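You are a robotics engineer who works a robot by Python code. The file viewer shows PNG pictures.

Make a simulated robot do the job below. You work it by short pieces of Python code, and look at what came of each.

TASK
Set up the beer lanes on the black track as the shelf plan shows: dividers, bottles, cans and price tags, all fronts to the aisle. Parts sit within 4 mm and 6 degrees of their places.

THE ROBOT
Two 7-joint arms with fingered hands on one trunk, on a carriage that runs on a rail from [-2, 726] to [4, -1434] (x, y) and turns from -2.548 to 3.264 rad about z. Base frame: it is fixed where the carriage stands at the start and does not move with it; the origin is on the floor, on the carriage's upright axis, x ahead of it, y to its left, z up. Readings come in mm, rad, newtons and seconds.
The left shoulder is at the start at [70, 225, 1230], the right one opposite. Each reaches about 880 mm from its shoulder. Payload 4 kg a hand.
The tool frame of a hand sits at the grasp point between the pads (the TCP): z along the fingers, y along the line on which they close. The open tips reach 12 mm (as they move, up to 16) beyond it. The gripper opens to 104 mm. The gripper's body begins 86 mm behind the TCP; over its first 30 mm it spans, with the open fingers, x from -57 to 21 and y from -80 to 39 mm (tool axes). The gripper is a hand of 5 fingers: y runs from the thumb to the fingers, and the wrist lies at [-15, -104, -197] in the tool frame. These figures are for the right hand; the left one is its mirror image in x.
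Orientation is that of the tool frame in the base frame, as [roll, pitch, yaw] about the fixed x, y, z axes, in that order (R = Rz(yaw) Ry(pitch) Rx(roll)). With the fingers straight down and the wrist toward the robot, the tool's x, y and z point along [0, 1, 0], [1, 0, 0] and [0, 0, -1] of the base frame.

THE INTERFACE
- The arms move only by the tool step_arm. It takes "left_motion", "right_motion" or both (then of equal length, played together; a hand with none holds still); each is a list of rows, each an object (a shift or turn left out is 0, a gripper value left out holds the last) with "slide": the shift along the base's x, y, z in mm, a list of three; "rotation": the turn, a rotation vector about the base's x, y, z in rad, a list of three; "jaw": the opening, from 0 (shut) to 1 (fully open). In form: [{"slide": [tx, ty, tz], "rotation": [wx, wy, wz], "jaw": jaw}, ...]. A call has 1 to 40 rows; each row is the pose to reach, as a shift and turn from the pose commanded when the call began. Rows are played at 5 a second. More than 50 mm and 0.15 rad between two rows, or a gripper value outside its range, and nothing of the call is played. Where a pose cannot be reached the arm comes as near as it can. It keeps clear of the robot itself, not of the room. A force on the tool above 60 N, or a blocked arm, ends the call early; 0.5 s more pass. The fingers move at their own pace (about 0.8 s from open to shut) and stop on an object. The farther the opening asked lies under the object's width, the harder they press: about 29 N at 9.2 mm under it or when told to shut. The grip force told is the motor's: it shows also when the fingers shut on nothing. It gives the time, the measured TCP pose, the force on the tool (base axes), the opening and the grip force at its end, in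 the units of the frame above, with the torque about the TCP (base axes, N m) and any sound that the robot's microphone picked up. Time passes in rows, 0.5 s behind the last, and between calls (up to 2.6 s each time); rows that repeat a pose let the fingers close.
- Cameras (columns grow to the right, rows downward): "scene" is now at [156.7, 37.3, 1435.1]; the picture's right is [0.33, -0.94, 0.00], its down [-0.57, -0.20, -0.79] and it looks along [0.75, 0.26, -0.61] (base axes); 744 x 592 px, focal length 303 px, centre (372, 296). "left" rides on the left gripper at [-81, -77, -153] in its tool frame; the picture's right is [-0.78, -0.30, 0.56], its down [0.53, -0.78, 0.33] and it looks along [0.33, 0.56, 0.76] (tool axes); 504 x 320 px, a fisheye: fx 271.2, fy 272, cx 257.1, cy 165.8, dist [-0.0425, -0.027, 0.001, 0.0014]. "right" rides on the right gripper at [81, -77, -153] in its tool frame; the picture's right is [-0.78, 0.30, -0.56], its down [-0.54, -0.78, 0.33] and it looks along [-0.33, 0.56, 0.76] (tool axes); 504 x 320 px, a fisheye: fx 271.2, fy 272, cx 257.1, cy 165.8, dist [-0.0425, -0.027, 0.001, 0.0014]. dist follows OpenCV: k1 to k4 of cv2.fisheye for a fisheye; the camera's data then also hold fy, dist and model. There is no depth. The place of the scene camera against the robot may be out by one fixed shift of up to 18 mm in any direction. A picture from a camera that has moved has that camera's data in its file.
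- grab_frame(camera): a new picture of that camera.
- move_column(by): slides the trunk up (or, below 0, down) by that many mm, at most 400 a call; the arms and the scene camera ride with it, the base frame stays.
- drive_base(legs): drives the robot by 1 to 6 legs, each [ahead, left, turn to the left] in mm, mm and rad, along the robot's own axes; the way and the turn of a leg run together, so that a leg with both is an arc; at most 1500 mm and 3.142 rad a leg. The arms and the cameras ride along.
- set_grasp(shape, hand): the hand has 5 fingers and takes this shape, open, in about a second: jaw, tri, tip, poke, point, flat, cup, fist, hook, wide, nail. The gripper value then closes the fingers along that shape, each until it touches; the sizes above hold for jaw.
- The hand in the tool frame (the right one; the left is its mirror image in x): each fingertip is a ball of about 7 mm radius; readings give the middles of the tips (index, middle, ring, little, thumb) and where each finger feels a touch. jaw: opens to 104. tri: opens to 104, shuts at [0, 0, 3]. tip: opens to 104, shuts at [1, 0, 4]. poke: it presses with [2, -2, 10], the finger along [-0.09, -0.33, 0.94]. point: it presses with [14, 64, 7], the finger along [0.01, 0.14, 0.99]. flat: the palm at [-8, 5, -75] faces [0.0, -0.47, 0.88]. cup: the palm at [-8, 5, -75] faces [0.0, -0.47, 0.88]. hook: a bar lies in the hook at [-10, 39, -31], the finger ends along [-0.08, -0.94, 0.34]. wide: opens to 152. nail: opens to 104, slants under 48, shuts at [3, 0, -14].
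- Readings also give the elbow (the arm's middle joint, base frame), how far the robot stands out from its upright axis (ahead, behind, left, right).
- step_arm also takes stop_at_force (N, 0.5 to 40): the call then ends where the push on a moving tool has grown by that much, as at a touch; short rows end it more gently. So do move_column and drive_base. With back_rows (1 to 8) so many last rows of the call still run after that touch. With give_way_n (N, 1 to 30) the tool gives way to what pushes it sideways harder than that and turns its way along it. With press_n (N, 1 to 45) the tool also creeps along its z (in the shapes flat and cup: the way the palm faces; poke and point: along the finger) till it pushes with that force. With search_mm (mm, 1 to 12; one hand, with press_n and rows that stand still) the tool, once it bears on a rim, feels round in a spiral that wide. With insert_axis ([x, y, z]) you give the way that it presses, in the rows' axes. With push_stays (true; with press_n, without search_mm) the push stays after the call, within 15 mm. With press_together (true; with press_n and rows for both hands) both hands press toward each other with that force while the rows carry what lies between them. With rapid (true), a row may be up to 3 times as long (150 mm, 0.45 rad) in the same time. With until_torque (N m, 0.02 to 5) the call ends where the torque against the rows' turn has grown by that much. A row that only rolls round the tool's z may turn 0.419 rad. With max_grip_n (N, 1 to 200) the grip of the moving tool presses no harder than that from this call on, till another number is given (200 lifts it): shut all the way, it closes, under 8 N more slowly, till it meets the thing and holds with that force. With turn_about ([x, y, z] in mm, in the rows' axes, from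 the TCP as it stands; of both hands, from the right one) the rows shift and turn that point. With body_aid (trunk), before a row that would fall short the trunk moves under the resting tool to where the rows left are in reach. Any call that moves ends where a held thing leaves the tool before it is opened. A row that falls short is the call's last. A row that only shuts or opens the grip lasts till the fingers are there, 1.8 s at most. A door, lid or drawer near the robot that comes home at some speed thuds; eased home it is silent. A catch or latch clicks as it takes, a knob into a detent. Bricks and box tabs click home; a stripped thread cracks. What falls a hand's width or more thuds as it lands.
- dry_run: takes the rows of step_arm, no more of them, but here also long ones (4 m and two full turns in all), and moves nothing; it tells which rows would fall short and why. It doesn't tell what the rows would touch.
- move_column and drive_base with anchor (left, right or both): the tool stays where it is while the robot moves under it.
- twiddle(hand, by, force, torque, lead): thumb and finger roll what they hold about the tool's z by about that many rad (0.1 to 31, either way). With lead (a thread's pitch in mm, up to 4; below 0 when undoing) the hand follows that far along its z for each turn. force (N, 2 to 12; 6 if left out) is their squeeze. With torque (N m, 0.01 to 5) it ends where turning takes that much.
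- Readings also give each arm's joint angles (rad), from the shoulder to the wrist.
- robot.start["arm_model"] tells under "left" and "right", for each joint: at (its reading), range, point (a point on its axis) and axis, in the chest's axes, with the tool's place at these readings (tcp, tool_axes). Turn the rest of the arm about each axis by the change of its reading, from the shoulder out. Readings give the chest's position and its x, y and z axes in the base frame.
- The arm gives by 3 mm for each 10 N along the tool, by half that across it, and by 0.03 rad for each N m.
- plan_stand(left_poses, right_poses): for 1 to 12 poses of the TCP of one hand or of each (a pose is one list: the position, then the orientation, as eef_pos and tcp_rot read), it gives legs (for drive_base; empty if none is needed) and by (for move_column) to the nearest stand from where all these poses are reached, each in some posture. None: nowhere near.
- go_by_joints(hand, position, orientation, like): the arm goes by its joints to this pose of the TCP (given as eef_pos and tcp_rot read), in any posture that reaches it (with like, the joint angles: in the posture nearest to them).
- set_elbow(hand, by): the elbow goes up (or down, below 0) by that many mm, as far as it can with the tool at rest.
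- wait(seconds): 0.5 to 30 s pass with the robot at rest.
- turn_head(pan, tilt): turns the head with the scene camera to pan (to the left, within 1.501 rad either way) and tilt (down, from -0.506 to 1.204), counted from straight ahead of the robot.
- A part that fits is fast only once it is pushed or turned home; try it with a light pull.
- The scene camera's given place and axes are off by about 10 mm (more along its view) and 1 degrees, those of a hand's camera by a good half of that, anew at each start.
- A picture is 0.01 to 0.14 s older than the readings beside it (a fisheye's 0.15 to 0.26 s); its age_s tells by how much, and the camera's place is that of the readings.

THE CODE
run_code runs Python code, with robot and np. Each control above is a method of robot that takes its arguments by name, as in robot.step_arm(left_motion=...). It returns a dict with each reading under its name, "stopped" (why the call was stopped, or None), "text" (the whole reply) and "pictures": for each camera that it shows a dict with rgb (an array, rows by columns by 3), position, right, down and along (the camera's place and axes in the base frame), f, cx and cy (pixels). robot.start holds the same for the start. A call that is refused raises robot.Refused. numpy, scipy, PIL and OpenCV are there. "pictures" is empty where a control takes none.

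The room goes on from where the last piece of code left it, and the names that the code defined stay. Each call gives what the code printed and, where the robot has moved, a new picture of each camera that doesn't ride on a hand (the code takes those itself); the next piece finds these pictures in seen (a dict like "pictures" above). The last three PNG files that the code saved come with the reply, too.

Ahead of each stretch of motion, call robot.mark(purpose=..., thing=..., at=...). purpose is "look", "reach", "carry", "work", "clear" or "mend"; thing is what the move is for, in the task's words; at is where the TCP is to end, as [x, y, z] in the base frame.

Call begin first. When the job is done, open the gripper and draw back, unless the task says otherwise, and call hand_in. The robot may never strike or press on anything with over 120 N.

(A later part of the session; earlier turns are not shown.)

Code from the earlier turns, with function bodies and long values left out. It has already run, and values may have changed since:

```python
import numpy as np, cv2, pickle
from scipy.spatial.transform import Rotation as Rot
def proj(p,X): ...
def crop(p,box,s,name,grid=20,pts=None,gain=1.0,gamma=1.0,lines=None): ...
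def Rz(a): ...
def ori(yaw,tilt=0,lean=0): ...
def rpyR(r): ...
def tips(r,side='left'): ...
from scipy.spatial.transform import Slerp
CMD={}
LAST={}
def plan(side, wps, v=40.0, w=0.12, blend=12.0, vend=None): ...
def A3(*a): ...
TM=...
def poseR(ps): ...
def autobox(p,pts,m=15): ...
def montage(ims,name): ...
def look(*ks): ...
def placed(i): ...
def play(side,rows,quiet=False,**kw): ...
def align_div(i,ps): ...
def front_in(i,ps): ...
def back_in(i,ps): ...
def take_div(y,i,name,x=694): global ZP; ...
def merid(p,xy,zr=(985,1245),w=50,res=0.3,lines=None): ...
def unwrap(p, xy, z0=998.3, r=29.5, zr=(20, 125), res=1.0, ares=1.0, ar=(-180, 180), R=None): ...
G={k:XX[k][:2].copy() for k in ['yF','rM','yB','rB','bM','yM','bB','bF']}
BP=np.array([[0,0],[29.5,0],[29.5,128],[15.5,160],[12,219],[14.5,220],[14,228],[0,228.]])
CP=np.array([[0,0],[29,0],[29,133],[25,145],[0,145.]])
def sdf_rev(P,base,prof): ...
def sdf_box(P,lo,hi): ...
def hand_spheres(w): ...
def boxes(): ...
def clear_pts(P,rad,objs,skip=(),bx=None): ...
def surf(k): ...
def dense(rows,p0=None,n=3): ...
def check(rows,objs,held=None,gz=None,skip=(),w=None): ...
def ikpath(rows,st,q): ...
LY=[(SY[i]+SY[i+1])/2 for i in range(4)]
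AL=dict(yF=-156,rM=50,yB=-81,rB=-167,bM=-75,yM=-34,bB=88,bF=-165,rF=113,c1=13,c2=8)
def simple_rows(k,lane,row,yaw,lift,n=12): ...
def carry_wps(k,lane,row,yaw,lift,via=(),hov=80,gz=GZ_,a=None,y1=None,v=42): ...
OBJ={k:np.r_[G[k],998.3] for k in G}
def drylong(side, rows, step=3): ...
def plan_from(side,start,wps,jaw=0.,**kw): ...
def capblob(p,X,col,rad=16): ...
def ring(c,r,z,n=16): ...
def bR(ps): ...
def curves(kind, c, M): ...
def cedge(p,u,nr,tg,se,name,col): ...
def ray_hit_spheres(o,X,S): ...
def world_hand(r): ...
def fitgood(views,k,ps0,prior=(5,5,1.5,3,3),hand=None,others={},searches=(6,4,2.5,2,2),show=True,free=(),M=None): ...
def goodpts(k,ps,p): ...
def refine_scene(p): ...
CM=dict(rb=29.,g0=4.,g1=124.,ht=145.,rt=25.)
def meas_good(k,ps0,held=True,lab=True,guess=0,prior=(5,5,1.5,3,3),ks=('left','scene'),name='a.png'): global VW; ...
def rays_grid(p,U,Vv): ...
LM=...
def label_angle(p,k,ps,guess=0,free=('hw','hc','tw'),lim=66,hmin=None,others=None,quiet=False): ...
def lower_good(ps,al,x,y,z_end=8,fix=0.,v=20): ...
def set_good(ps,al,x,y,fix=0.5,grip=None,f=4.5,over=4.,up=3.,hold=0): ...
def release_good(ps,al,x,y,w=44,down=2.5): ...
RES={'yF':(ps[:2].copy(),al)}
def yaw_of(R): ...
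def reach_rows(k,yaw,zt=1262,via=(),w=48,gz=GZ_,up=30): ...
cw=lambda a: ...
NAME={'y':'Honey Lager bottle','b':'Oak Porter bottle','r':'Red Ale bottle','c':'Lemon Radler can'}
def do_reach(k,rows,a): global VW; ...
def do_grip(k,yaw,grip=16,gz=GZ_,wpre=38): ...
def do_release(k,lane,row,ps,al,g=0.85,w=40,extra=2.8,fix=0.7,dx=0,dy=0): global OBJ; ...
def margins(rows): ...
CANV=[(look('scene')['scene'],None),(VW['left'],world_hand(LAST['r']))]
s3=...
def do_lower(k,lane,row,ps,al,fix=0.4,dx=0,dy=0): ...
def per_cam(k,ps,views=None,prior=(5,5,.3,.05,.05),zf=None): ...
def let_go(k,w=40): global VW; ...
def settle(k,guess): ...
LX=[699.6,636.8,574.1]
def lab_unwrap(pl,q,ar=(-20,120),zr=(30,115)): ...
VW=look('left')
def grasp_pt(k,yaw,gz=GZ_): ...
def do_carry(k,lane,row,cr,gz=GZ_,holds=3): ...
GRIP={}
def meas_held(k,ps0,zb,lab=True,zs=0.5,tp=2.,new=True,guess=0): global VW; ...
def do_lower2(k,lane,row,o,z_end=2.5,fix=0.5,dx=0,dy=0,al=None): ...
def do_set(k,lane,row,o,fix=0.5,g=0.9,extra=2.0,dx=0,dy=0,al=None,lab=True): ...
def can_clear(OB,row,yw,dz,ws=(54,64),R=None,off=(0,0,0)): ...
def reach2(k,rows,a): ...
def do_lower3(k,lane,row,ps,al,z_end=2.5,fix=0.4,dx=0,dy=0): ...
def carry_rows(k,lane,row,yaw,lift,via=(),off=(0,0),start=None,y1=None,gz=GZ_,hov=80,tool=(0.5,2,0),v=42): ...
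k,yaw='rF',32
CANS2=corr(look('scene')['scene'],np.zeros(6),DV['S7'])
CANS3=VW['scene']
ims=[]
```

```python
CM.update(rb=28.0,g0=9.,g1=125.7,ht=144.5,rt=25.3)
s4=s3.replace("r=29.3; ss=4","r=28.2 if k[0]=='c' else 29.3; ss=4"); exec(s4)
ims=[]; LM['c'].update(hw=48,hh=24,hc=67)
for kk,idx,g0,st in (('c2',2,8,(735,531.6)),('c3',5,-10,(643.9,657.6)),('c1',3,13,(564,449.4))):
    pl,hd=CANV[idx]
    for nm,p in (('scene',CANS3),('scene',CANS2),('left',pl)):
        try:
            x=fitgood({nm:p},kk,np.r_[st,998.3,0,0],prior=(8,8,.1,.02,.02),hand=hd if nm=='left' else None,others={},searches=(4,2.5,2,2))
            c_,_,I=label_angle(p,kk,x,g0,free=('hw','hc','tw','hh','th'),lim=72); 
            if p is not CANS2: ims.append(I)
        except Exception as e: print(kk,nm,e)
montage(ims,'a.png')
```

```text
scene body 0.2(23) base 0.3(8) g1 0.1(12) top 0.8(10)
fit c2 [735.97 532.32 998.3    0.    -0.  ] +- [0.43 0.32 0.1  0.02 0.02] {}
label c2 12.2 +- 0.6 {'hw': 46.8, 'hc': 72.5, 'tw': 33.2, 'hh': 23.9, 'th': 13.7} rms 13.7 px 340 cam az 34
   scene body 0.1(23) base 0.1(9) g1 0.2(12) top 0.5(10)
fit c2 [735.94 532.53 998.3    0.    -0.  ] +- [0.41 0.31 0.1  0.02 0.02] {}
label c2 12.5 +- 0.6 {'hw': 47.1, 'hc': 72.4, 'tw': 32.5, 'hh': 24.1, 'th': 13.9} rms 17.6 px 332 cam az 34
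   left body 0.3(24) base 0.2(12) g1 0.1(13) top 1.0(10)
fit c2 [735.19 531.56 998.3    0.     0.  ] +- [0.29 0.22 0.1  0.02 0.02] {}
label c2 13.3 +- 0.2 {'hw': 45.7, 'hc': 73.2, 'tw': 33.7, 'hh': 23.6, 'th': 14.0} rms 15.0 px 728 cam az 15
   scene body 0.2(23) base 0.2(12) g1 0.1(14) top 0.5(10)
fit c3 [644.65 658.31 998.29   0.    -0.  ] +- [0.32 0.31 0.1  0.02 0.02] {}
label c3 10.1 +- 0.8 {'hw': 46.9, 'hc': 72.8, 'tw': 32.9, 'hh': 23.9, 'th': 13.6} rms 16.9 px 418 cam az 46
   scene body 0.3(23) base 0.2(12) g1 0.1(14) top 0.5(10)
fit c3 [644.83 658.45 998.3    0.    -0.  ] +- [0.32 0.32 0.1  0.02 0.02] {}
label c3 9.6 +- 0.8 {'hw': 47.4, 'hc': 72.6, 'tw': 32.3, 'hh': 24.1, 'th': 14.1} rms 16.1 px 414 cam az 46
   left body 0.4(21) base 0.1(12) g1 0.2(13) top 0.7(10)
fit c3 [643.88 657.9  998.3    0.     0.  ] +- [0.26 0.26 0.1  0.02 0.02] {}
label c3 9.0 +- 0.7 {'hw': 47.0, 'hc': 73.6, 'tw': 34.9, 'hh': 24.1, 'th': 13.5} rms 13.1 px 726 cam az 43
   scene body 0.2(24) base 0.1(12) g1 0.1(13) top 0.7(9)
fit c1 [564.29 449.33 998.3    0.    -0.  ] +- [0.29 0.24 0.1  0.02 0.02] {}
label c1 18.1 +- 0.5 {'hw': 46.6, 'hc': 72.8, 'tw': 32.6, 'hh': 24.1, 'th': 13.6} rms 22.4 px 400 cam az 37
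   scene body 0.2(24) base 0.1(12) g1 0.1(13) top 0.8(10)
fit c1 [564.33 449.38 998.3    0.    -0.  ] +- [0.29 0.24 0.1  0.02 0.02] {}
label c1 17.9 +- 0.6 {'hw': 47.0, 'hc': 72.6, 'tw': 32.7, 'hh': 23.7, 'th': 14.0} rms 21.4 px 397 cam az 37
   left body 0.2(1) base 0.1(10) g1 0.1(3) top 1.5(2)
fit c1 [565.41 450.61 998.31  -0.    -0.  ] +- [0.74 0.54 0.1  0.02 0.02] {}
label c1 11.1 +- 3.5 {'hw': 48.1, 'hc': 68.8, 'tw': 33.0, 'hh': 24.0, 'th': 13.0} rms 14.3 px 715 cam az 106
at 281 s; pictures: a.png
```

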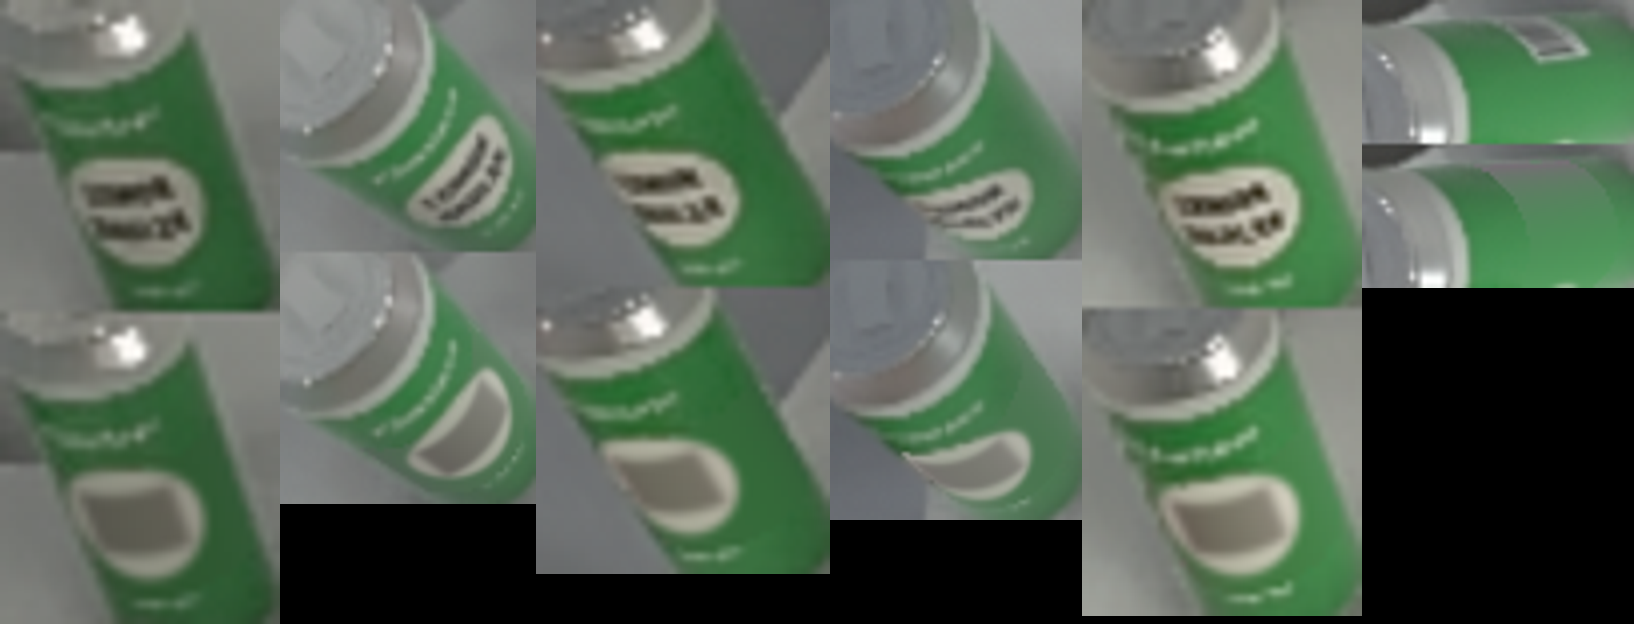

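```python
LM['c'].update(hw=46.8,hh=24,hc=73,tw=33,th=13.8)
for kk,xy,al_ in (('c1',(564.2,449.4),18),('c2',(735.4,531.8),12.8),('c3',(644.2,658.0),9.5)):
    G[kk]=A3(*xy); OBJ[kk]=np.r_[xy,998.3]; AL[kk]=al_
OBJ['rB']=A3(637.4,217.6,1002.9); OBJ['rF']=A3(573.2,218.1,1002.9)
print(OBJ)
BOT={q:v for q,v in OBJ.items() if q[0]!='c'}
NM=sum([[n]*(4*(c-1)) for n,c in (('idx',4),('mid',4),('ring',3),('lit',3),('thumb',5),('palm',2),('palm',2),('palm',2),('wrist',3),('cam',2))],[])
def parts_clear(OB,P,R,w,zs=(0,4,8,14,20,30,40,50,60,75,90,110)):
    S=hand_spheres(w); out={}
    for z in zs:
        X=P+[0,0,z]+S[:,:3]@R.T
        for q,b in OB.items():
            if np.hypot(*(b[:2]-P[:2]))>200: continue
            d=sdf_rev(X,b,CP if q[0]=='c' else BP)-S[:,3]
            for n in set(NM):
                m=np.array(NM)==n; i=np.argmin(d[m])
                if d[m][i]<out.get(n,(1e9,))[0]: out[n]=(round(float(d[m][i]),1),q,z,int(S[m][i,2]))
    return dict(sorted(out.items(),key=lambda t:t[1][0])[:4])
print(len(NM),len(hand_spheres(50)))
for row in (0,1):
    OB=dict(BOT)
    for j_ in range(row): OB['c%d'%j_]=A3(LX[j_],LY[1],1002.9)
    for yw in (-135,-48,-30,0,47,135):
        P=A3(LX[row],LY[1],1002.9+145-14)
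        print(row,yw,parts_clear(OB,P,ori(yw),61))
```

```text
{'yF': array([ 700.6,   75.9, 1002.9]), 'rM': array([ 699.12,  217.77, 1002.91]), 'yB': array([ 636. ,   76.9, 1002.9]), 'rB': array([ 637.4,  217.6, 1002.9]), 'bM': array([ 638.9,    7.1, 1002.9]), 'yM': array([ 572.47,   75.78, 1002.91]), 'bB': array([ 699.8,    7.7, 1002.9]), 'bF': array([ 573.8,    9. , 1002.9]), 'rF': array([ 573.2,  218.1, 1002.9]), 'c1': array([564.2, 449.4, 998.3]), 'c2': array([735.4, 531.8, 998.3]), 'c3': array([644.2, 658. , 998.3])}
80 80
0 -135 {'lit': (3.3, 'yF', 8, -80), 'palm': (3.9, 'yF', 0, -88), 'ring': (4.9, 'yF', 14, -78), 'mid': (5.2, 'yF', 0, 0)}
0 -48 {'palm': (2.2, 'rM', 0, -112), 'idx': (3.9, 'yF', 0, -1), 'thumb': (11.2, 'rM', 0, 3), 'wrist': (13.1, 'rM', 0, -140)}
0 -30 {'palm': (1.4, 'rM', 0, -112), 'wrist': (12.3, 'rB', 0, -140), 'lit': (15.1, 'rM', 0, -45), 'idx': (15.4, 'yF', 0, 3)}
0 0 {'palm': (1.8, 'rM', 0, -100), 'lit': (5.8, 'rM', 8, -80), 'ring': (20.0, 'rM', 0, -34), 'wrist': (26.0, 'rB', 0, -140)}
0 47 {'mid': (3.7, 'rM', 0, 0), 'lit': (5.2, 'rM', 8, -80), 'ring': (5.2, 'rM', 14, -78), 'palm': (5.4, 'rM', 0, -88)}
0 135 {'palm': (1.5, 'yF', 0, -112), 'idx': (6.0, 'rM', 0, -1), 'mid': (11.4, 'rB', 0, -10), 'thumb': (12.7, 'yF', 0, 3)}
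1 -135 {'mid': (3.4, 'yB', 0, 0), 'lit': (3.6, 'yB', 8, -80), 'palm': (3.9, 'yB', 0, -88), 'ring': (4.0, 'yB', 14, -78)}
1 -48 {'mid': (0.3, 'c0', 0, 0), 'palm': (1.9, 'rB', 0, -112), 'idx': (4.0, 'yB', 0, -1), 'ring': (9.7, 'c0', 0, -33)}
1 -30 {'mid': (-12.5, 'c0', 0, -5), 'palm': (1.4, 'rB', 0, -112), 'idx': (4.3, 'c0', 0, -6), 'ring': (11.4, 'c0', 0, -33)}
1 0 {'mid': (-17.2, 'c0', 0, -5), 'idx': (-13.9, 'c0', 0, -6), 'palm': (1.9, 'rB', 0, -100), 'lit': (5.0, 'rB', 8, -80)}
1 47 {'idx': (0.7, 'c0', 0, -1), 'mid': (3.0, 'rB', 0, 0), 'ring': (5.1, 'rB', 14, -78), 'lit': (5.8, 'rB', 8, -80)}
1 135 {'palm': (0.7, 'yB', 0, -112), 'thumb': (6.2, 'c0', 0, -4), 'idx': (6.4, 'rB', 0, -1), 'mid': (12.4, 'rF', 0, -10)}
at 281 s; pictures: none, as the robot has not moved
```

```python
NMa=np.array(NM)
def minclear(OB,P,R,w,zs=(0,6,14,25,40,60,80,100)):
    S=hand_spheres(w); X=(P+S[:,:3]@R.T)[None]+np.array([[0,0,z] for z in zs])[:,None]; X=X.reshape(-1,3); rad=np.tile(S[:,3],len(zs)); best=1e9
    for q,b in OB.items():
        if np.hypot(*(b[:2]-P[:2]))>140: continue
        best=min(best,(sdf_rev(X,b,CP if q[0]=='c' else BP)-rad).min())
    return best
from scipy.optimize import minimize
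SOL={}
for row in (0,1,2):
    OB=dict(BOT)
    for j_ in range(row): OB['c%d'%j_]=A3(LX[j_],LY[1],1002.9)
    P=A3(LX[row],LY[1],1002.9+145-14)
    for y0 in ((-135,-48,-15,47,135,180) if row==0 else (-135,-48,47,135)):
        best=None
        for l0 in (-6,6):
            f=lambda x:-minclear(OB,P,ori(x[0],np.clip(x[1],-5,5),np.clip(x[2],-12,12)),61)+0.02*abs(x[1])+0.02*abs(x[2])
            s=minimize(f,[y0,0,l0],method='Nelder-Mead',options=dict(maxfev=150,initial_simplex=np.array([[y0,0,l0],[y0+5,0,l0],[y0,3,l0],[y0,0,l0+4]])))
            if best is None or s.fun<best.fun: best=s
        x=best.x; SOL[row,y0]=x; R=ori(x[0],np.clip(x[1],-5,5),np.clip(x[2],-12,12))
        print(row,y0,x.round(1),parts_clear(OB,P,R,61))
```

```text
0 -135 [-146.4    5.7  -12.1] {'lit': (14.7, 'yF', 4, -80), 'mid': (14.8, 'yF', 0, 4), 'palm': (15.2, 'rM', 0, -112), 'ring': (19.9, 'yF', 0, -33)}
0 -48 [-23.5   5.1  12.4] {'idx': (20.2, 'yF', 0, -6), 'palm': (20.2, 'rM', 0, -112), 'lit': (22.0, 'rM', 40, -45), 'thumb': (25.2, 'rB', 0, 3)}
0 -15 [-23.5   5.   12.1] {'idx': (20.2, 'yF', 0, -6), 'palm': (20.2, 'rM', 0, -112), 'lit': (21.9, 'rM', 40, -45), 'thumb': (25.2, 'rB', 0, 3)}
0 47 [41.2  4.9 -3.4] {'lit': (8.0, 'rM', 4, -80), 'mid': (8.1, 'rM', 0, 4), 'wrist': (8.1, 'yB', 0, -140), 'palm': (10.6, 'rM', 0, -88)}
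0 135 [166.6  12.8  12. ] {'lit': (17.6, 'yF', 40, -45), 'idx': (17.6, 'rB', 0, -11), 'palm': (19.1, 'yF', 0, -100), 'ring': (26.2, 'yF', 0, -35)}
0 180 [166.5   4.9  12.4] {'lit': (17.6, 'yF', 40, -45), 'idx': (17.6, 'rB', 0, -11), 'palm': (19.0, 'yF', 0, -112), 'ring': (26.2, 'yF', 0, -35)}
1 -135 [-136.2   -0.1   -5.8] {'thumb': (5.1, 'c0', 0, -4), 'mid': (5.2, 'yB', 0, 4), 'wrist': (5.2, 'rM', 0, -140), 'ring': (10.0, 'yB', 8, -78)}
1 -48 [-51.    4.3  -2.9] {'idx': (2.7, 'yB', 0, -1), 'palm': (2.7, 'rB', 0, -112), 'mid': (2.7, 'c0', 0, 4), 'wrist': (8.8, 'rF', 0, -140)}
1 47 [49.6  0.8 -5.9] {'idx': (3.0, 'c0', 0, -1), 'mid': (3.0, 'rB', 0, 4), 'wrist': (3.0, 'yM', 0, -140), 'thumb': (7.9, 'yB', 0, -4)}
1 135 [135.8  -0.    4.3] {'idx': (6.4, 'rB', 0, -1), 'thumb': (6.4, 'c0', 0, -4), 'palm': (6.7, 'yB', 0, -112), 'mid': (10.7, 'rF', 0, -10)}
2 -135 [-135.7    0.    -5.5] {'thumb': (5.4, 'c1', 0, -4), 'mid': (5.4, 'yM', 0, 4), 'wrist': (5.4, 'rB', 0, -140), 'ring': (11.1, 'yM', 8, -78)}
2 -48 [-52.1   5.   -3.2] {'idx': (3.4, 'yM', 0, -1), 'palm': (3.4, 'rF', 0, -112), 'mid': (3.4, 'c1', 4, 4), 'thumb': (8.1, 'rF', 0, -4)}
2 47 [ 52.    1.6 -12. ] {'idx': (4.5, 'c1', 0, 3), 'palm': (4.5, 'yM', 0, -112), 'mid': (4.5, 'rF', 0, 4), 'thumb': (5.7, 'yM', 0, -11)}
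2 135 [136.   -0.    4.3] {'idx': (6.2, 'rF', 0, -1), 'thumb': (6.2, 'c1', 0, 3), 'palm': (7.2, 'yM', 0, -112), 'wrist': (18.7, 'yM', 0, -140)}
at 281 s; pictures: none, as the robot has not moved
```

```python
GC=131.
def can_plan(k,row,Rp,start=None,hov=80,w_app=76,tool=(0,0.5,0),over=True,via=()):
    Rk=Rz(AL[k])@Rp; a=np.r_[G[k],998.3+GC]-Rk@A3(*tool); b=A3(LX[row],LY[1],1002.9+GC)-Rp@A3(*tool)
    return Rk,a,b
def ikchk(poses):
    rows=[]
    p0,R0=CMD['left']; pts=[(p0,R0)]+poses
    for (pa,Ra),(pb,Rb) in zip(pts[:-1],pts[1:]):
        n=int(max(np.linalg.norm(pb-pa)/40,Rot.from_matrix(Rb@Ra.T).magnitude()/0.14,1))+1; s=Slerp([0,1],Rot.from_matrix([Ra,Rb]))
        rows+=[(pa+(pb-pa)*t,s(t).as_matrix(),0.5) for t in np.arange(1,n+1)/n]
    return margins(rows),rows
for k,row,ang in (('c2',0,(-24,2,9)),('c1',1,(-136,0,-5.5)),('c3',1,(-136,0,-5.5)),('c3',2,(-52,4,-3)),('c3',2,(51,1,-9)),('c3',0,(-24,2,9)),('c2',2,(51,1,-9)),('c2',2,(-52,4,-3))):
    Rp=ori(*ang); Rk,a,b=can_plan(k,row,Rp); up=A3(0,0,245)
    m,rows=ikchk([(a+[0,0,130],Rk),(a,Rk),(a+up,Rk),(b+up,Rp),(b,Rp)])
    OB=dict(BOT)
    for j_ in range(row): OB['c%d'%j_]=A3(LX[j_],LY[1],1002.9)
    print(k,row,ang,m[:2],'pick',check([(a+[0,0,60],Rk,.73),(a,Rk,.73)],OBJ,skip=(k,))[0],'place',round(minclear(OB,b,Rp,61),1))
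```

```text
c2 0 (-24, 2, 9) (np.float64(0.0), array([1.18, 1.01, 1.04, 0.6 , 1.11, 0.42, 2.25])) pick (np.float64(36.8), 'wall', 1.0) place 12.3
c1 1 (-136, 0, -5.5) (np.float64(0.1), array([0.74, 0.98, 0.69, 0.62, 0.49, 0.03, 1.06])) pick (np.float64(111.8), 'c2', 1.0) place 5.2
c3 1 (-136, 0, -5.5) (np.float64(71.1), array([0.52, 1.02, 0.03, 0.17, 0.03, 0.03, 0.24])) pick (np.float64(35.6), 'post', 0.0) place 5.2
c3 2 (-52, 4, -3) (np.float64(0.1), array([1.28, 0.72, 0.57, 0.38, 0.44, 0.46, 1.65])) pick (np.float64(66.4), 'c2', 1.0) place 2.3
c3 2 (51, 1, -9) (np.float64(48.3), array([0.03, 0.03, 1.03, 0.39, 1.16, 0.03, 0.35])) pick (np.float64(102.2), 'c2', 1.0) place 3.8
c3 0 (-24, 2, 9) (np.float64(0.0), array([1.23, 0.74, 0.98, 0.57, 0.94, 0.34, 2.25])) pick (np.float64(75.3), 'c2', 1.0) place 12.3
c2 2 (51, 1, -9) (np.float64(0.0), array([0.64, 0.91, 0.37, 0.47, 1.17, 0.03, 0.36])) pick (np.float64(51.4), 'wall', 0.0) place 3.8
c2 2 (-52, 4, -3) (np.float64(0.0), array([1.44, 0.96, 1.04, 0.38, 0.68, 0.6 , 2.08])) pick (np.float64(53.1), 'wall', 0.0) place 2.3
at 281 s; pictures: none, as the robot has not moved
```

```python
k='c3'; Rp=ori(-24,2,10); Rk,a,b=can_plan(k,0,Rp)
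def reach_can(k,Rk,a,first,w=78,vias=()):
    p,R=CMD['left']; pts=list(first)+list(vias); d=a[:2]-pts[-1][:2]; d/=np.linalg.norm(d)
    pts+=[np.r_[a[:2]-d*30,a[2]+62],a+[0,0,42]]; n0=len(first)
    L=np.r_[0,np.cumsum(np.linalg.norm(np.diff(pts[n0-1:],axis=0),axis=1))]; s=Slerp([0,1],Rot.from_matrix([R,Rk]))
    W=[(q,None,None,16 if i==0 else 30) for i,q in enumerate(first)]+[(q,s(min(l/L[-2],1)).as_matrix(),w/104,44 if i<len(L)-2 else 20) for i,(q,l) in enumerate(zip(pts[n0:],L[1:]))]
    W.append((a+[0,0,33],None,None,8))
    return plan('left',W,w=0.14)
p_=CMD['left'][0]
rows=reach_can(k,Rk,a,[p_+[-1,0.5,30]],vias=[A3(p_[0]+3,p_[1]+30,1260),A3(600,380,1245)])
print(len(rows),check(rows[:3],OBJ)[0],check(rows[3:],OBJ)[0],drylong('left',rows+[(a,Rk,.7)],2))
for q in rows: print(q[0],round(yaw_of(q[1])),round(q[2]*104))
```

```text
every row is in reach
left 
16 (np.float64(0.6), 'rF', 0.0) (np.float64(13.2), 'c3', 12.0) True
[ 577.16  214.53 1223.49] -76 42
[ 576.93  216.54 1238.48] -76 42
[ 578.7   230.96 1251.63] -73 61
[ 582.83  260.51 1257.23] -69 78
[ 588.83  302.32 1253.58] -63 78
[ 595.06  345.6  1248.76] -56 78
[ 601.29  387.8  1242.8 ] -50 78
[ 607.92  430.4  1234.12] -44 78
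[ 614.61  472.91 1224.95] -38 78
[ 621.29  515.42 1215.78] -31 78
[ 627.97  557.94 1206.61] -25 78
[ 634.45  599.16 1197.59] -19 78
[ 639.59  631.86 1187.69] -15 78
[ 642.37  649.53 1176.86] -14 78
[ 643.63  657.56 1167.54] -14 78
[ 643.72  658.12 1162.39] -14 78
at 281 s; pictures: scene
```

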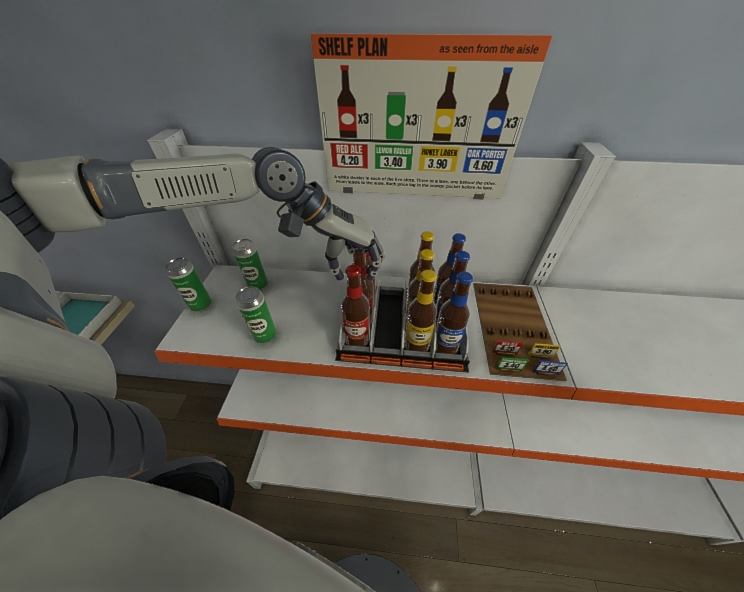

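```python
rows[0]=(rows[0][0]+A3(-0.4,1.5,0),rows[0][1],rows[0][2])
print(check(rows[:4],OBJ)[0])
def reach_c(k,rows,a):
    global VW
    robot.mark(purpose='reach',thing=NAME['c'],at=a.tolist())
    r=play('left',rows+[rows[-1]]); print(r['left_joint angles'],r['left_elbow'],r['left_fingertips'])
    VW=look('left','scene'); hd=world_hand(r)
    q=fitgood({'left':VW['left']},k,np.r_[OBJ[k],0,0],prior=(5,5,.1,.02,.02),others=OBJ,hand=hd)
    crop(VW['left'],(150,90,400,310),3,'a.png',gamma=.7,grid=0,pts=np.r_[goodpts(k,q,VW['left']),tips(r,'left')])
    return q
print(NAME)
q=reach_c(k,rows,a)
```

```text
(np.float64(2.1), 'rF', 0.3333333333333333)
{'y': 'Honey Lager bottle', 'b': 'Oak Porter bottle', 'r': 'Red Ale bottle', 'c': 'Lemon Radler can'}
t 284.5 n 17 stop  pos [ 644.2  658.6 1163.1] err [0.48 0.48 0.71] rerr [0.47 0.18 0.14] F [0.4, 0.9, -0.9] T [-0.03, -0.01, 0.01] w 77.8 gf 0.1
[1.922, 1.789, -1.962, 1.272, 1.625, -1.049, -0.339] [264.5, 645.8, 1401.2] [[-9.4, 45.0, 3.7], [8.4, 45.9, 4.9], [25.2, -7.2, -55.2], [36.1, -7.8, -60.9], [0.2, -47.4, 3.6]]
   left body 0.6(23) base 0.2(10) g1 0.3(14) top 0.6(9)
fit c3 [643.3  655.65 998.3   -0.     0.  ] +- [0.18 0.18 0.1  0.02 0.02] {}
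at 285 s; pictures: scene, a.png
```

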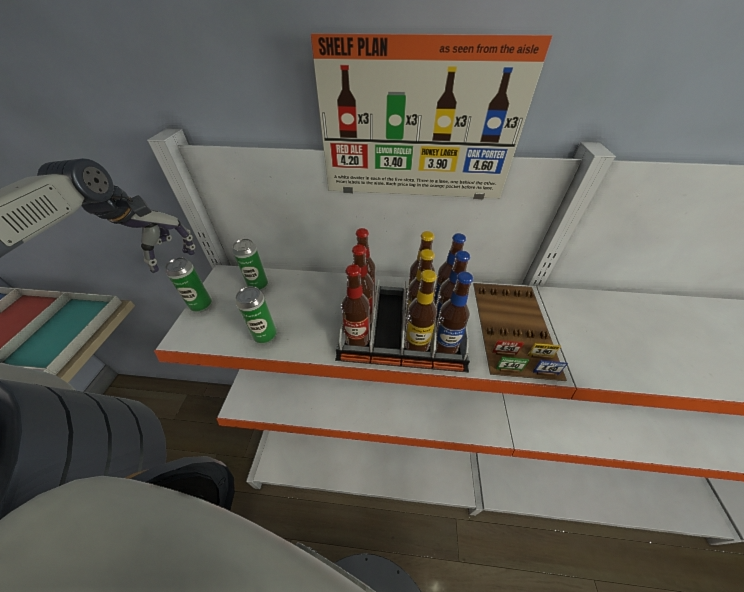

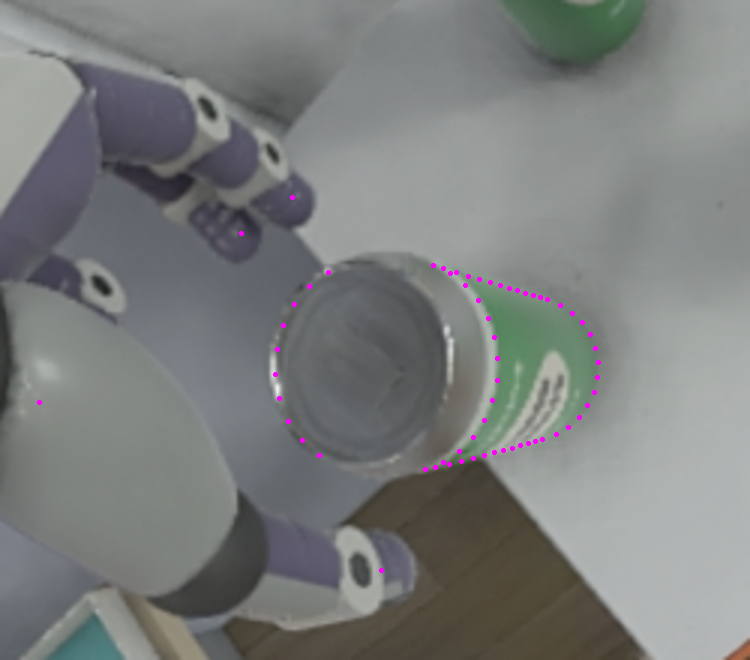

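```python
def grip_can(k,Rk,xy,grip=16,wpre=68):
    r=LAST['r']; e=np.array(r['left_eef_pos'])-CMD['left'][0]; CMD['left'][0]=CMD['left'][0]+0.6*e
    a=np.r_[xy,998.3+GC]-Rk@A3(0.3,1.2,0)
    rows=plan('left',[(a+[0,0,14],Rk,None,14),(a,None,wpre/104,10)],blend=4)
    r=play('left',rows+[(a,Rk,0.0)],max_grip_n=grip); print(r['left_fingertips'])
    t=r.get('left_touch'); assert t and t[4] is not None and t[0] is not None and t[1] is not None and not r['stopped'], 'grip'
    GRIP['h']=r['left_eef_pos'][2]-998.3
    return r
r=grip_can(k,Rk,A3(643.5,656.2))
VW=look('left','scene'); S=world_hand(r)
q=fitgood({'left':VW['left']},k,np.r_[OBJ[k],0,0],prior=(5,5,.1,.02,.02),others=OBJ,hand=S)
print('in tool',rpyR(r['left_tcp_rot']).T@(q[:3]+[0,0,GC]-r['left_eef_pos']))
montage([crop(VW['left'],(130,70,400,320),3,'a.png',gamma=.7,grid=0,pts=np.r_[goodpts(k,q,VW['left']),tips(r,'left')]),crop(VW['scene'],(90,190,230,330),6,'a.png',gamma=.7,grid=0,pts=S[:,:3])],'a.png')
```

```text
t 286.8 n 5 stop  pos [ 641.1  657.1 1128.9] err [-1.18  0.9  -0.6 ] rerr [0.4  0.14 0.25] F [0.7, 0.5, 0.0] T [-0.06, -0.05, -0.01] w 53.0 gf 15.9
     left_touch [[-8.2, 31.0, 6.1], [6.9, 31.2, 4.3], None, None, [-0.8, -26.9, 2.1]]
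[[-9.1, 36.0, 4.2], [8.7, 35.3, 4.0], [25.5, -7.3, -58.3], [35.7, -8.4, -64.2], [-0.5, -32.2, 3.2]]
   left body 0.6(21) base 0.1(10) g1 0.3(12) top 1.3(5)
fit c3 [643.17 656.24 998.29   0.    -0.  ] +- [0.18 0.17 0.1  0.02 0.02] {}
in tool [-0.31  2.11 -0.79]
at 287 s; pictures: scene, a.png
```

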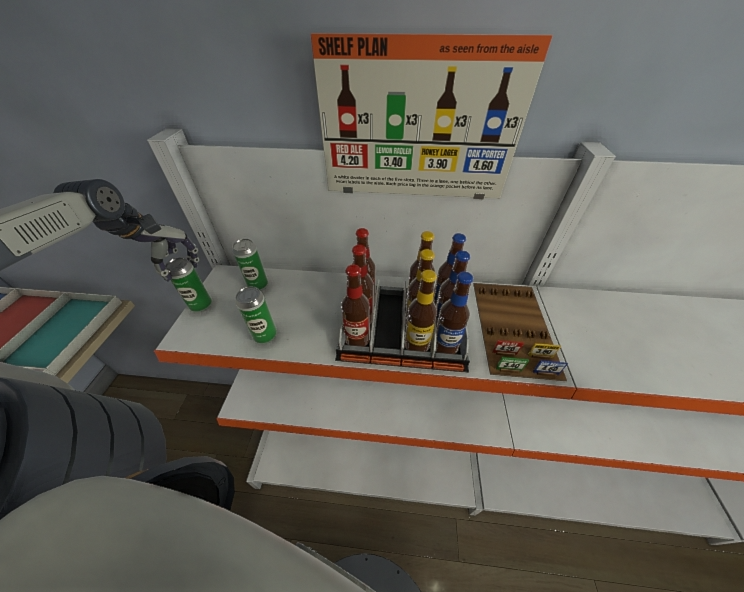

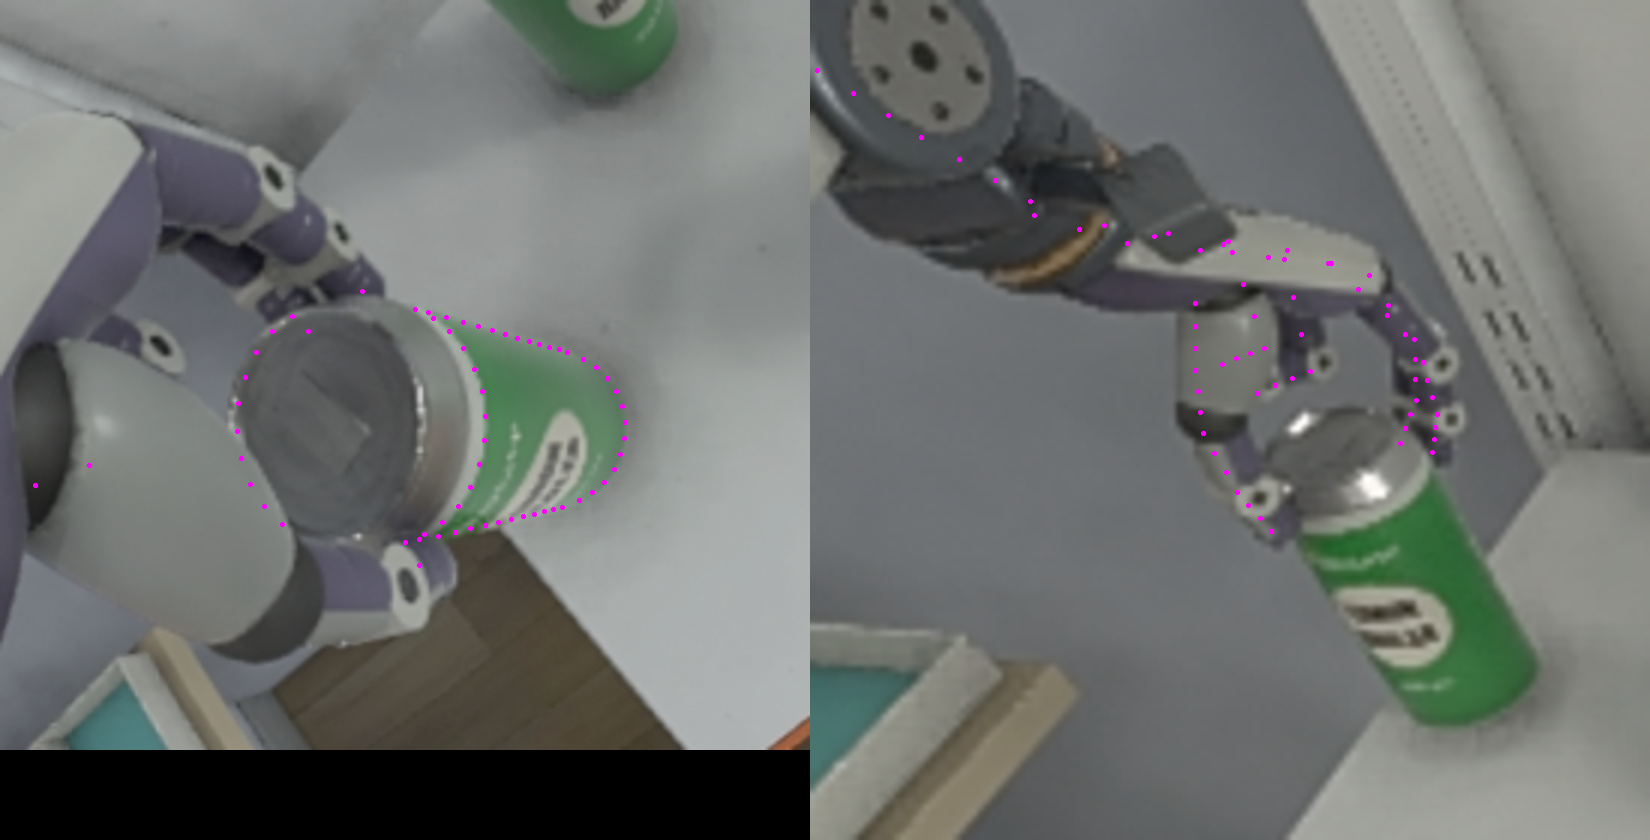

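```python
def carry_can(k,row,Rp,vias,hov=80,off=(0,0),tool=(-0.3,2.2,0),start=None,Rk=None,lift=30):
    a,Rk=(CMD['left'] if start is None else (start,Rk)); b=A3(LX[row]+off[0],LY[1]+off[1],1002.9+GC+hov)-Rp@A3(*tool)
    pts=[a+[0,0,lift]]+[A3(*q) for q in vias]+[A3(b[0],b[1],1383)]
    L=np.r_[0,np.cumsum(np.linalg.norm(np.diff(pts,axis=0),axis=1))]; s=Slerp([0,1],Rot.from_matrix([Rk,Rp]))
    W=[(pts[0],Rk,None,14)]+[(p,s(l/L[-1]).as_matrix(),None,42) for p,l in zip(pts[1:],L[1:])]+[(b+[0,0,40],None,None,32),(b+[0,0,10],None,None,18),(b,None,None,8)]
    return plan_from('left',[a,Rk],W,w=0.14)
cr=carry_can(k,0,Rp,[(648,610,1215),(683,310,1383)],off=(-1,0))
print(len(cr),check(cr,OBJ,k,GC,w=55),drylong('left',cr,2))
for q in cr: print(q[0],round(yaw_of(q[1])))
```

```text
every row is in reach
left 
24 ((np.float64(31.0), 'rM', 23.0), (np.float64(11.4), 'rM', 19.666666666666668)) True
[ 642.28  656.2  1138.24] -14
[ 642.37  655.44 1152.14] -14
[ 643.89  643.22 1174.42] -14
[ 647.05  617.5  1204.21] -15
[ 650.88  585.32 1228.52] -16
[ 655.11  549.03 1249.14] -16
[ 659.28  513.3  1269.15] -17
[ 663.45  477.57 1289.16] -18
[ 667.7   441.12 1309.57] -19
[ 671.87  405.39 1329.58] -19
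[ 676.04  369.66 1349.59] -20
[ 680.28  333.09 1369.58] -21
[ 684.17  295.27 1381.64] -21
[ 687.69  254.61 1382.99] -22
[ 691.24  212.77 1383.  ] -23
[ 694.62  172.91 1382.11] -23
[ 696.55  150.1  1368.19] -24
[ 696.74  147.93 1337.86] -24
[ 696.74  147.92 1306.5 ] -24
[ 696.74  147.92 1275.41] -24
[ 696.74  147.92 1248.94] -24
[ 696.74  147.92 1231.07] -24
[ 696.74  147.92 1219.55] -24
[ 696.74  147.92 1214.29] -24
at 287 s; pictures: scene
```

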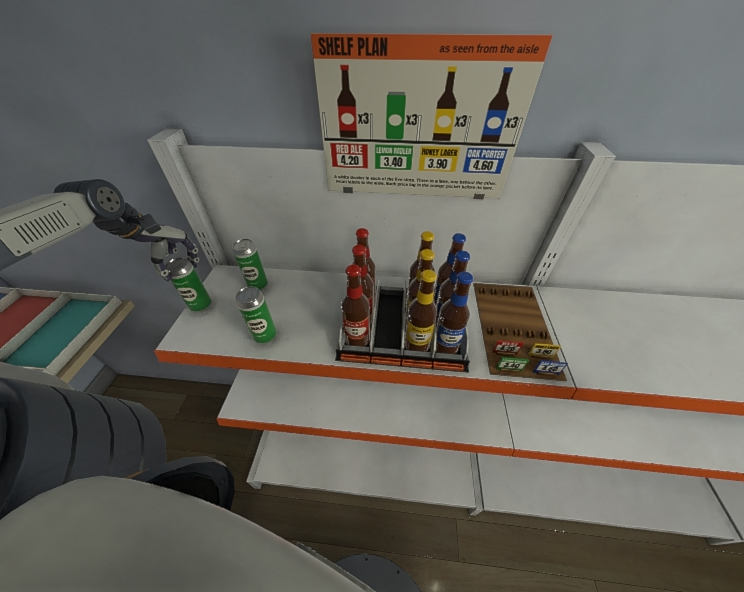

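```python
def do_carry_can(k,row,cr,holds=2):
    robot.mark(purpose='carry',thing=NAME['c'],at=[LX[row],LY[1],1002.9+GC])
    r=play('left',cr+[cr[-1]]*holds); print(r['left_joint angles'],r['left_fingertips'])
    b=np.array(r['left_eef_pos'])+rpyR(r['left_tcp_rot'])@A3(-0.3,2.2,0)-[0,0,GRIP['h']]
    return meas_held(k,b,b[2]-0.3,zs=1.)
o=do_carry_can(k,0,cr)
```

```text
t 292.1 n 26 stop  pos [ 697.   149.5 1214.2] err [ 0.26  1.58 -0.09] rerr [ 0.31 -0.01  0.18] F [-0.07, 0.13, -3.62] T [-0.04, 0.01, -0.02] w 50.5 gf 15.9
     left_touch [[-9.4, 31.1, 5.2], [6.9, 31.2, 5.4], None, None, [-0.6, -26.0, 2.0]]
[1.759, 0.906, -1.827, 1.566, 1.339, -1.131, 0.761] [[-8.9, 35.6, 4.1], [8.0, 34.5, 3.7], [25.2, -4.4, -66.1], [37.6, -4.7, -71.6], [-1.4, -31.1, 3.0]]
  left base [ 698.26  147.14 1083.46] tilt [-0.07  0.52] top [ 699.59  147.31 1228.46]
  both base [ 694.75  149.51 1082.96] tilt [0.68 1.92] top [ 699.61  147.8  1227.87]
 scene base [ 694.91  149.71 1083.16] tilt [0.24 1.4 ] top [ 698.44  149.1  1228.11]
label c3 2.0 +- 0.4 {'hw': 46.3, 'hc': 73.2, 'tw': 33.0} rms 19.4 px 417 cam az 1
at 292 s; pictures: scene, a.png
```

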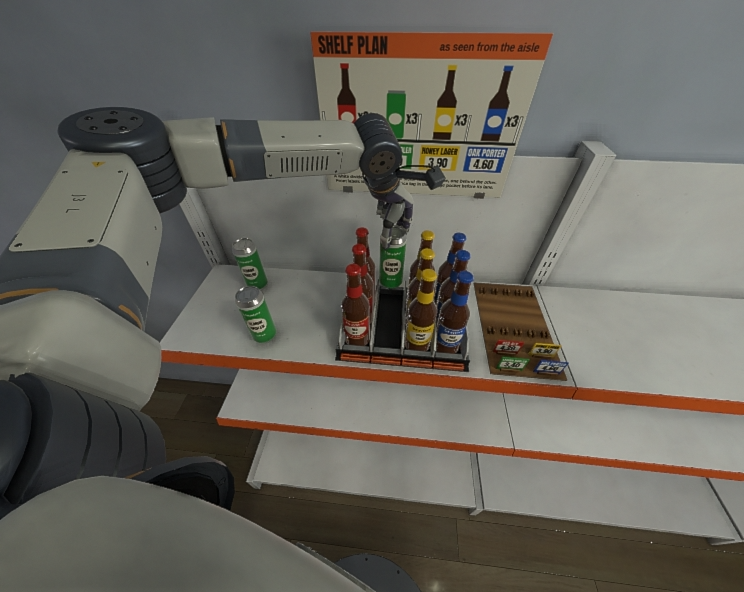

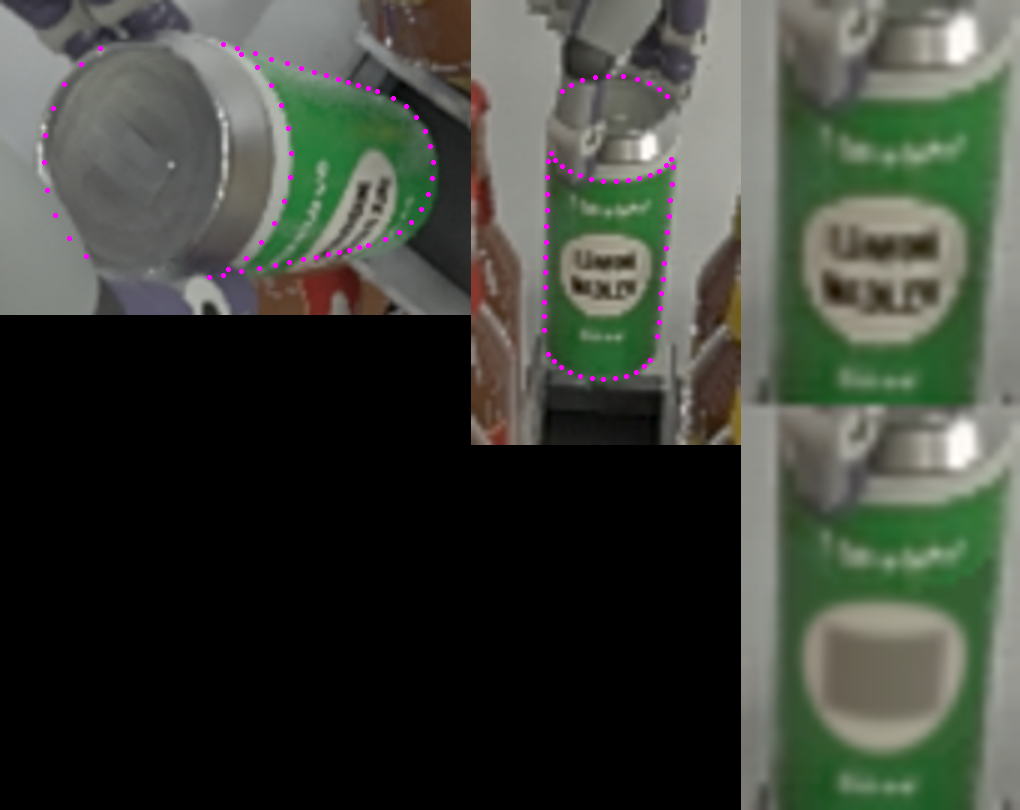

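```python
def lower_can(k,row,ps,al,z_end=2.5,fix=0.4,dx=0,dy=0,f=3):
    p,R=CMD['left']; pm=np.array(LAST['r']['left_eef_pos'])
    dR=Rz(-al)@Rot.from_rotvec(-fix*Rot.from_matrix(bR(ps)).as_rotvec()).as_matrix()
    at=lambda z:p+(dR@(pm-ps[:3])+A3(LX[row]+dx,LY[1]+dy,z)-pm)
    OB={q:v for q,v in OBJ.items() if q!=k}
    print('model clearance',parts_clear(OB,at(1002.9),dR@R,54))
    rows=plan('left',[(at(ps[2]-7),dR@R,None,5),(at(TM['zf']+z_end),None,None,5)],blend=4)
    r=play('left',rows+[rows[-1]]*2,stop_at_force=f); print(r['left_fingertips'])
    if r['stopped']: print('STOP',r['stopped'])
    return meas_held(k,A3(LX[row]+dx,LY[1]+dy),r['left_eef_pos'][2]-GRIP['h']-0.3,zs=0.7)
o=lower_can(k,0,np.r_[696,148.8,1083.2,0.3,1.1],2.0,dx=0.5)
```

```text
model clearance {'palm': (13.9, 'rM', 0, -112), 'idx': (17.4, 'yF', 0, -6), 'lit': (20.8, 'rM', 0, -45), 'thumb': (26.1, 'rM', 0, 3)}
t 296.0 n 18 stop  pos [ 699.4  145.9 1136.6] err [-0.47 -0.27  0.09] rerr [0.4  0.06 0.16] F [-0.08, 0.13, -3.64] T [-0.01, 0.01, 0.0] w 50.5 gf 15.7
     left_touch [[-7.9, 31.0, 4.6], [6.0, 29.8, 5.5], None, None, [-1.3, -27.0, 2.2]]
[[-8.9, 35.6, 4.1], [8.0, 34.5, 3.7], [25.2, -4.4, -66.1], [37.6, -4.7, -71.6], [0.5, -32.1, 2.9]]
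  left base [ 696.75  143.88 1006.34] tilt [0.57 1.34] top [ 700.13  142.43 1151.29]
  both base [ 697.04  144.94 1004.93] tilt [0.74 1.41] top [ 700.61  143.06 1149.87]
 scene base [ 694.61  147.31 1005.75] tilt [0.7  1.18] top [ 697.6   145.54 1150.71]
label c3 -0.5 +- 0.5 {'hw': 44.7, 'hc': 74.0, 'tw': 35.2} rms 17.2 px 327 cam az 1
at 296 s; pictures: scene, a.png
```

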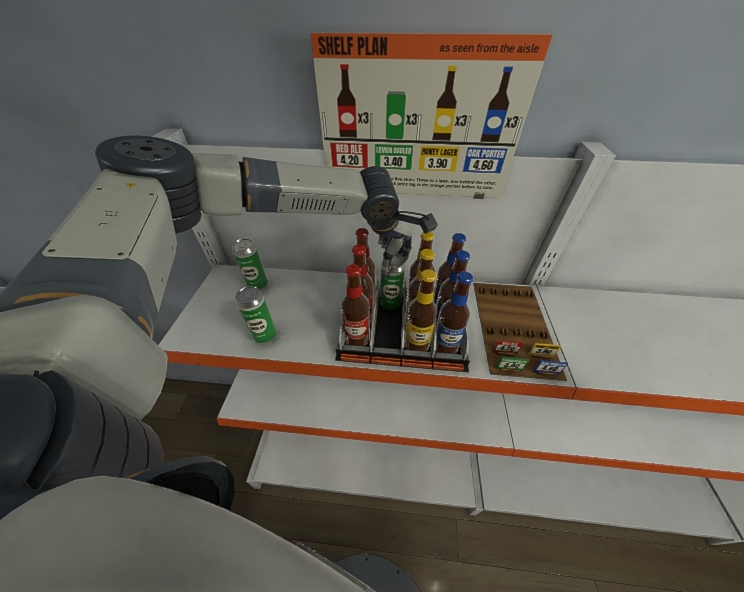

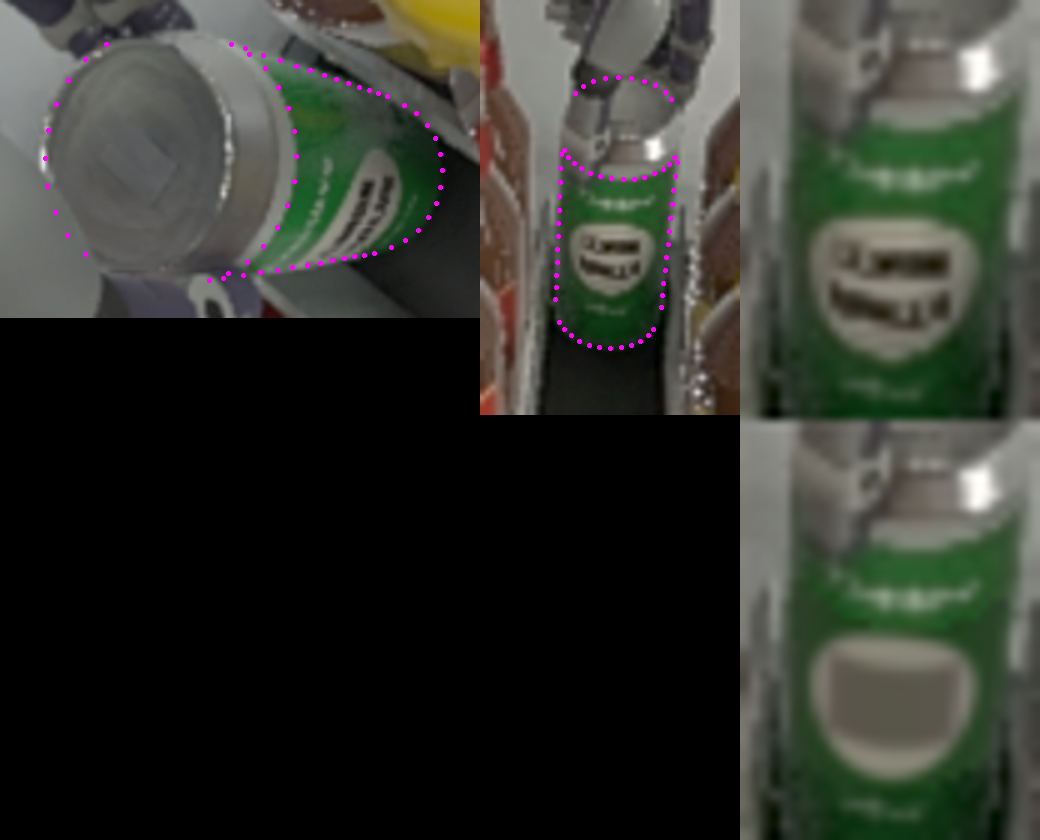

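```python
pr=refine_scene(look('scene')['scene'])
X=np.array([[700,147,1003.],[574,147,1003.],[700,147,1130.]]); print(proj(pr,X)-proj(VW['scene'],X))
print(fitgood({'scene':pr},k,o['scene'],prior=(5,5,.3,2,2),hand=world_hand(LAST['r']),others=OBJ,searches=(2,2,2)))
o['ps']=np.r_[696.7,145.8,1005.7,0.65,1.3]
o=do_set(k,1,0,o,fix=0.6,g=0.95,dx=0.6,al=0,extra=1.6)
```

```text
pose [0. 0. 0. 0. 0. 0.] +- [3.  3.  2.  3.  1.  1.5]
[[-0.13 -0.06]
 [-0.12 -0.04]
 [-0.14 -0.06]]
   scene body 0.2(17) base 0.1(12) g1 0.2(6) top 0.8(5)
fit c3 [ 694.11  147.78 1005.77    1.19    1.38] +- [0.73 0.65 0.3  0.44 0.41] {}
[ 694.11  147.78 1005.77    1.19    1.38]
t 296.9 n 4 stop  pos [ 700.7  148.7 1133.5] err [-0.71  0.71  1.36] rerr [0.29 0.19 0.19] F [0.0, 0.9, -0.6] T [-0.01, 0.03, 0.01] w 50.3 gf 15.7
     left_touch [[-7.3, 31.6, 5.3], [6.9, 30.2, 5.2], None, None, [-1.1, -28.4, 1.6]]
  left base [ 699.81  146.04 1003.1 ] tilt [-0.03  0.72] top [ 701.63  146.13 1148.09]
  both base [ 699.81  147.02 1003.  ] tilt [0.27 0.7 ] top [ 701.57  146.33 1147.98]
 scene base [ 698.79  147.88 1003.01] tilt [0.15 0.63] top [ 700.39  147.51 1148.01]
label c3 -1.4 +- 0.5 {'hw': 44.6, 'hc': 74.0, 'tw': 36.7} rms 16.0 px 325 cam az 1
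at 297 s; pictures: scene, a.png
```

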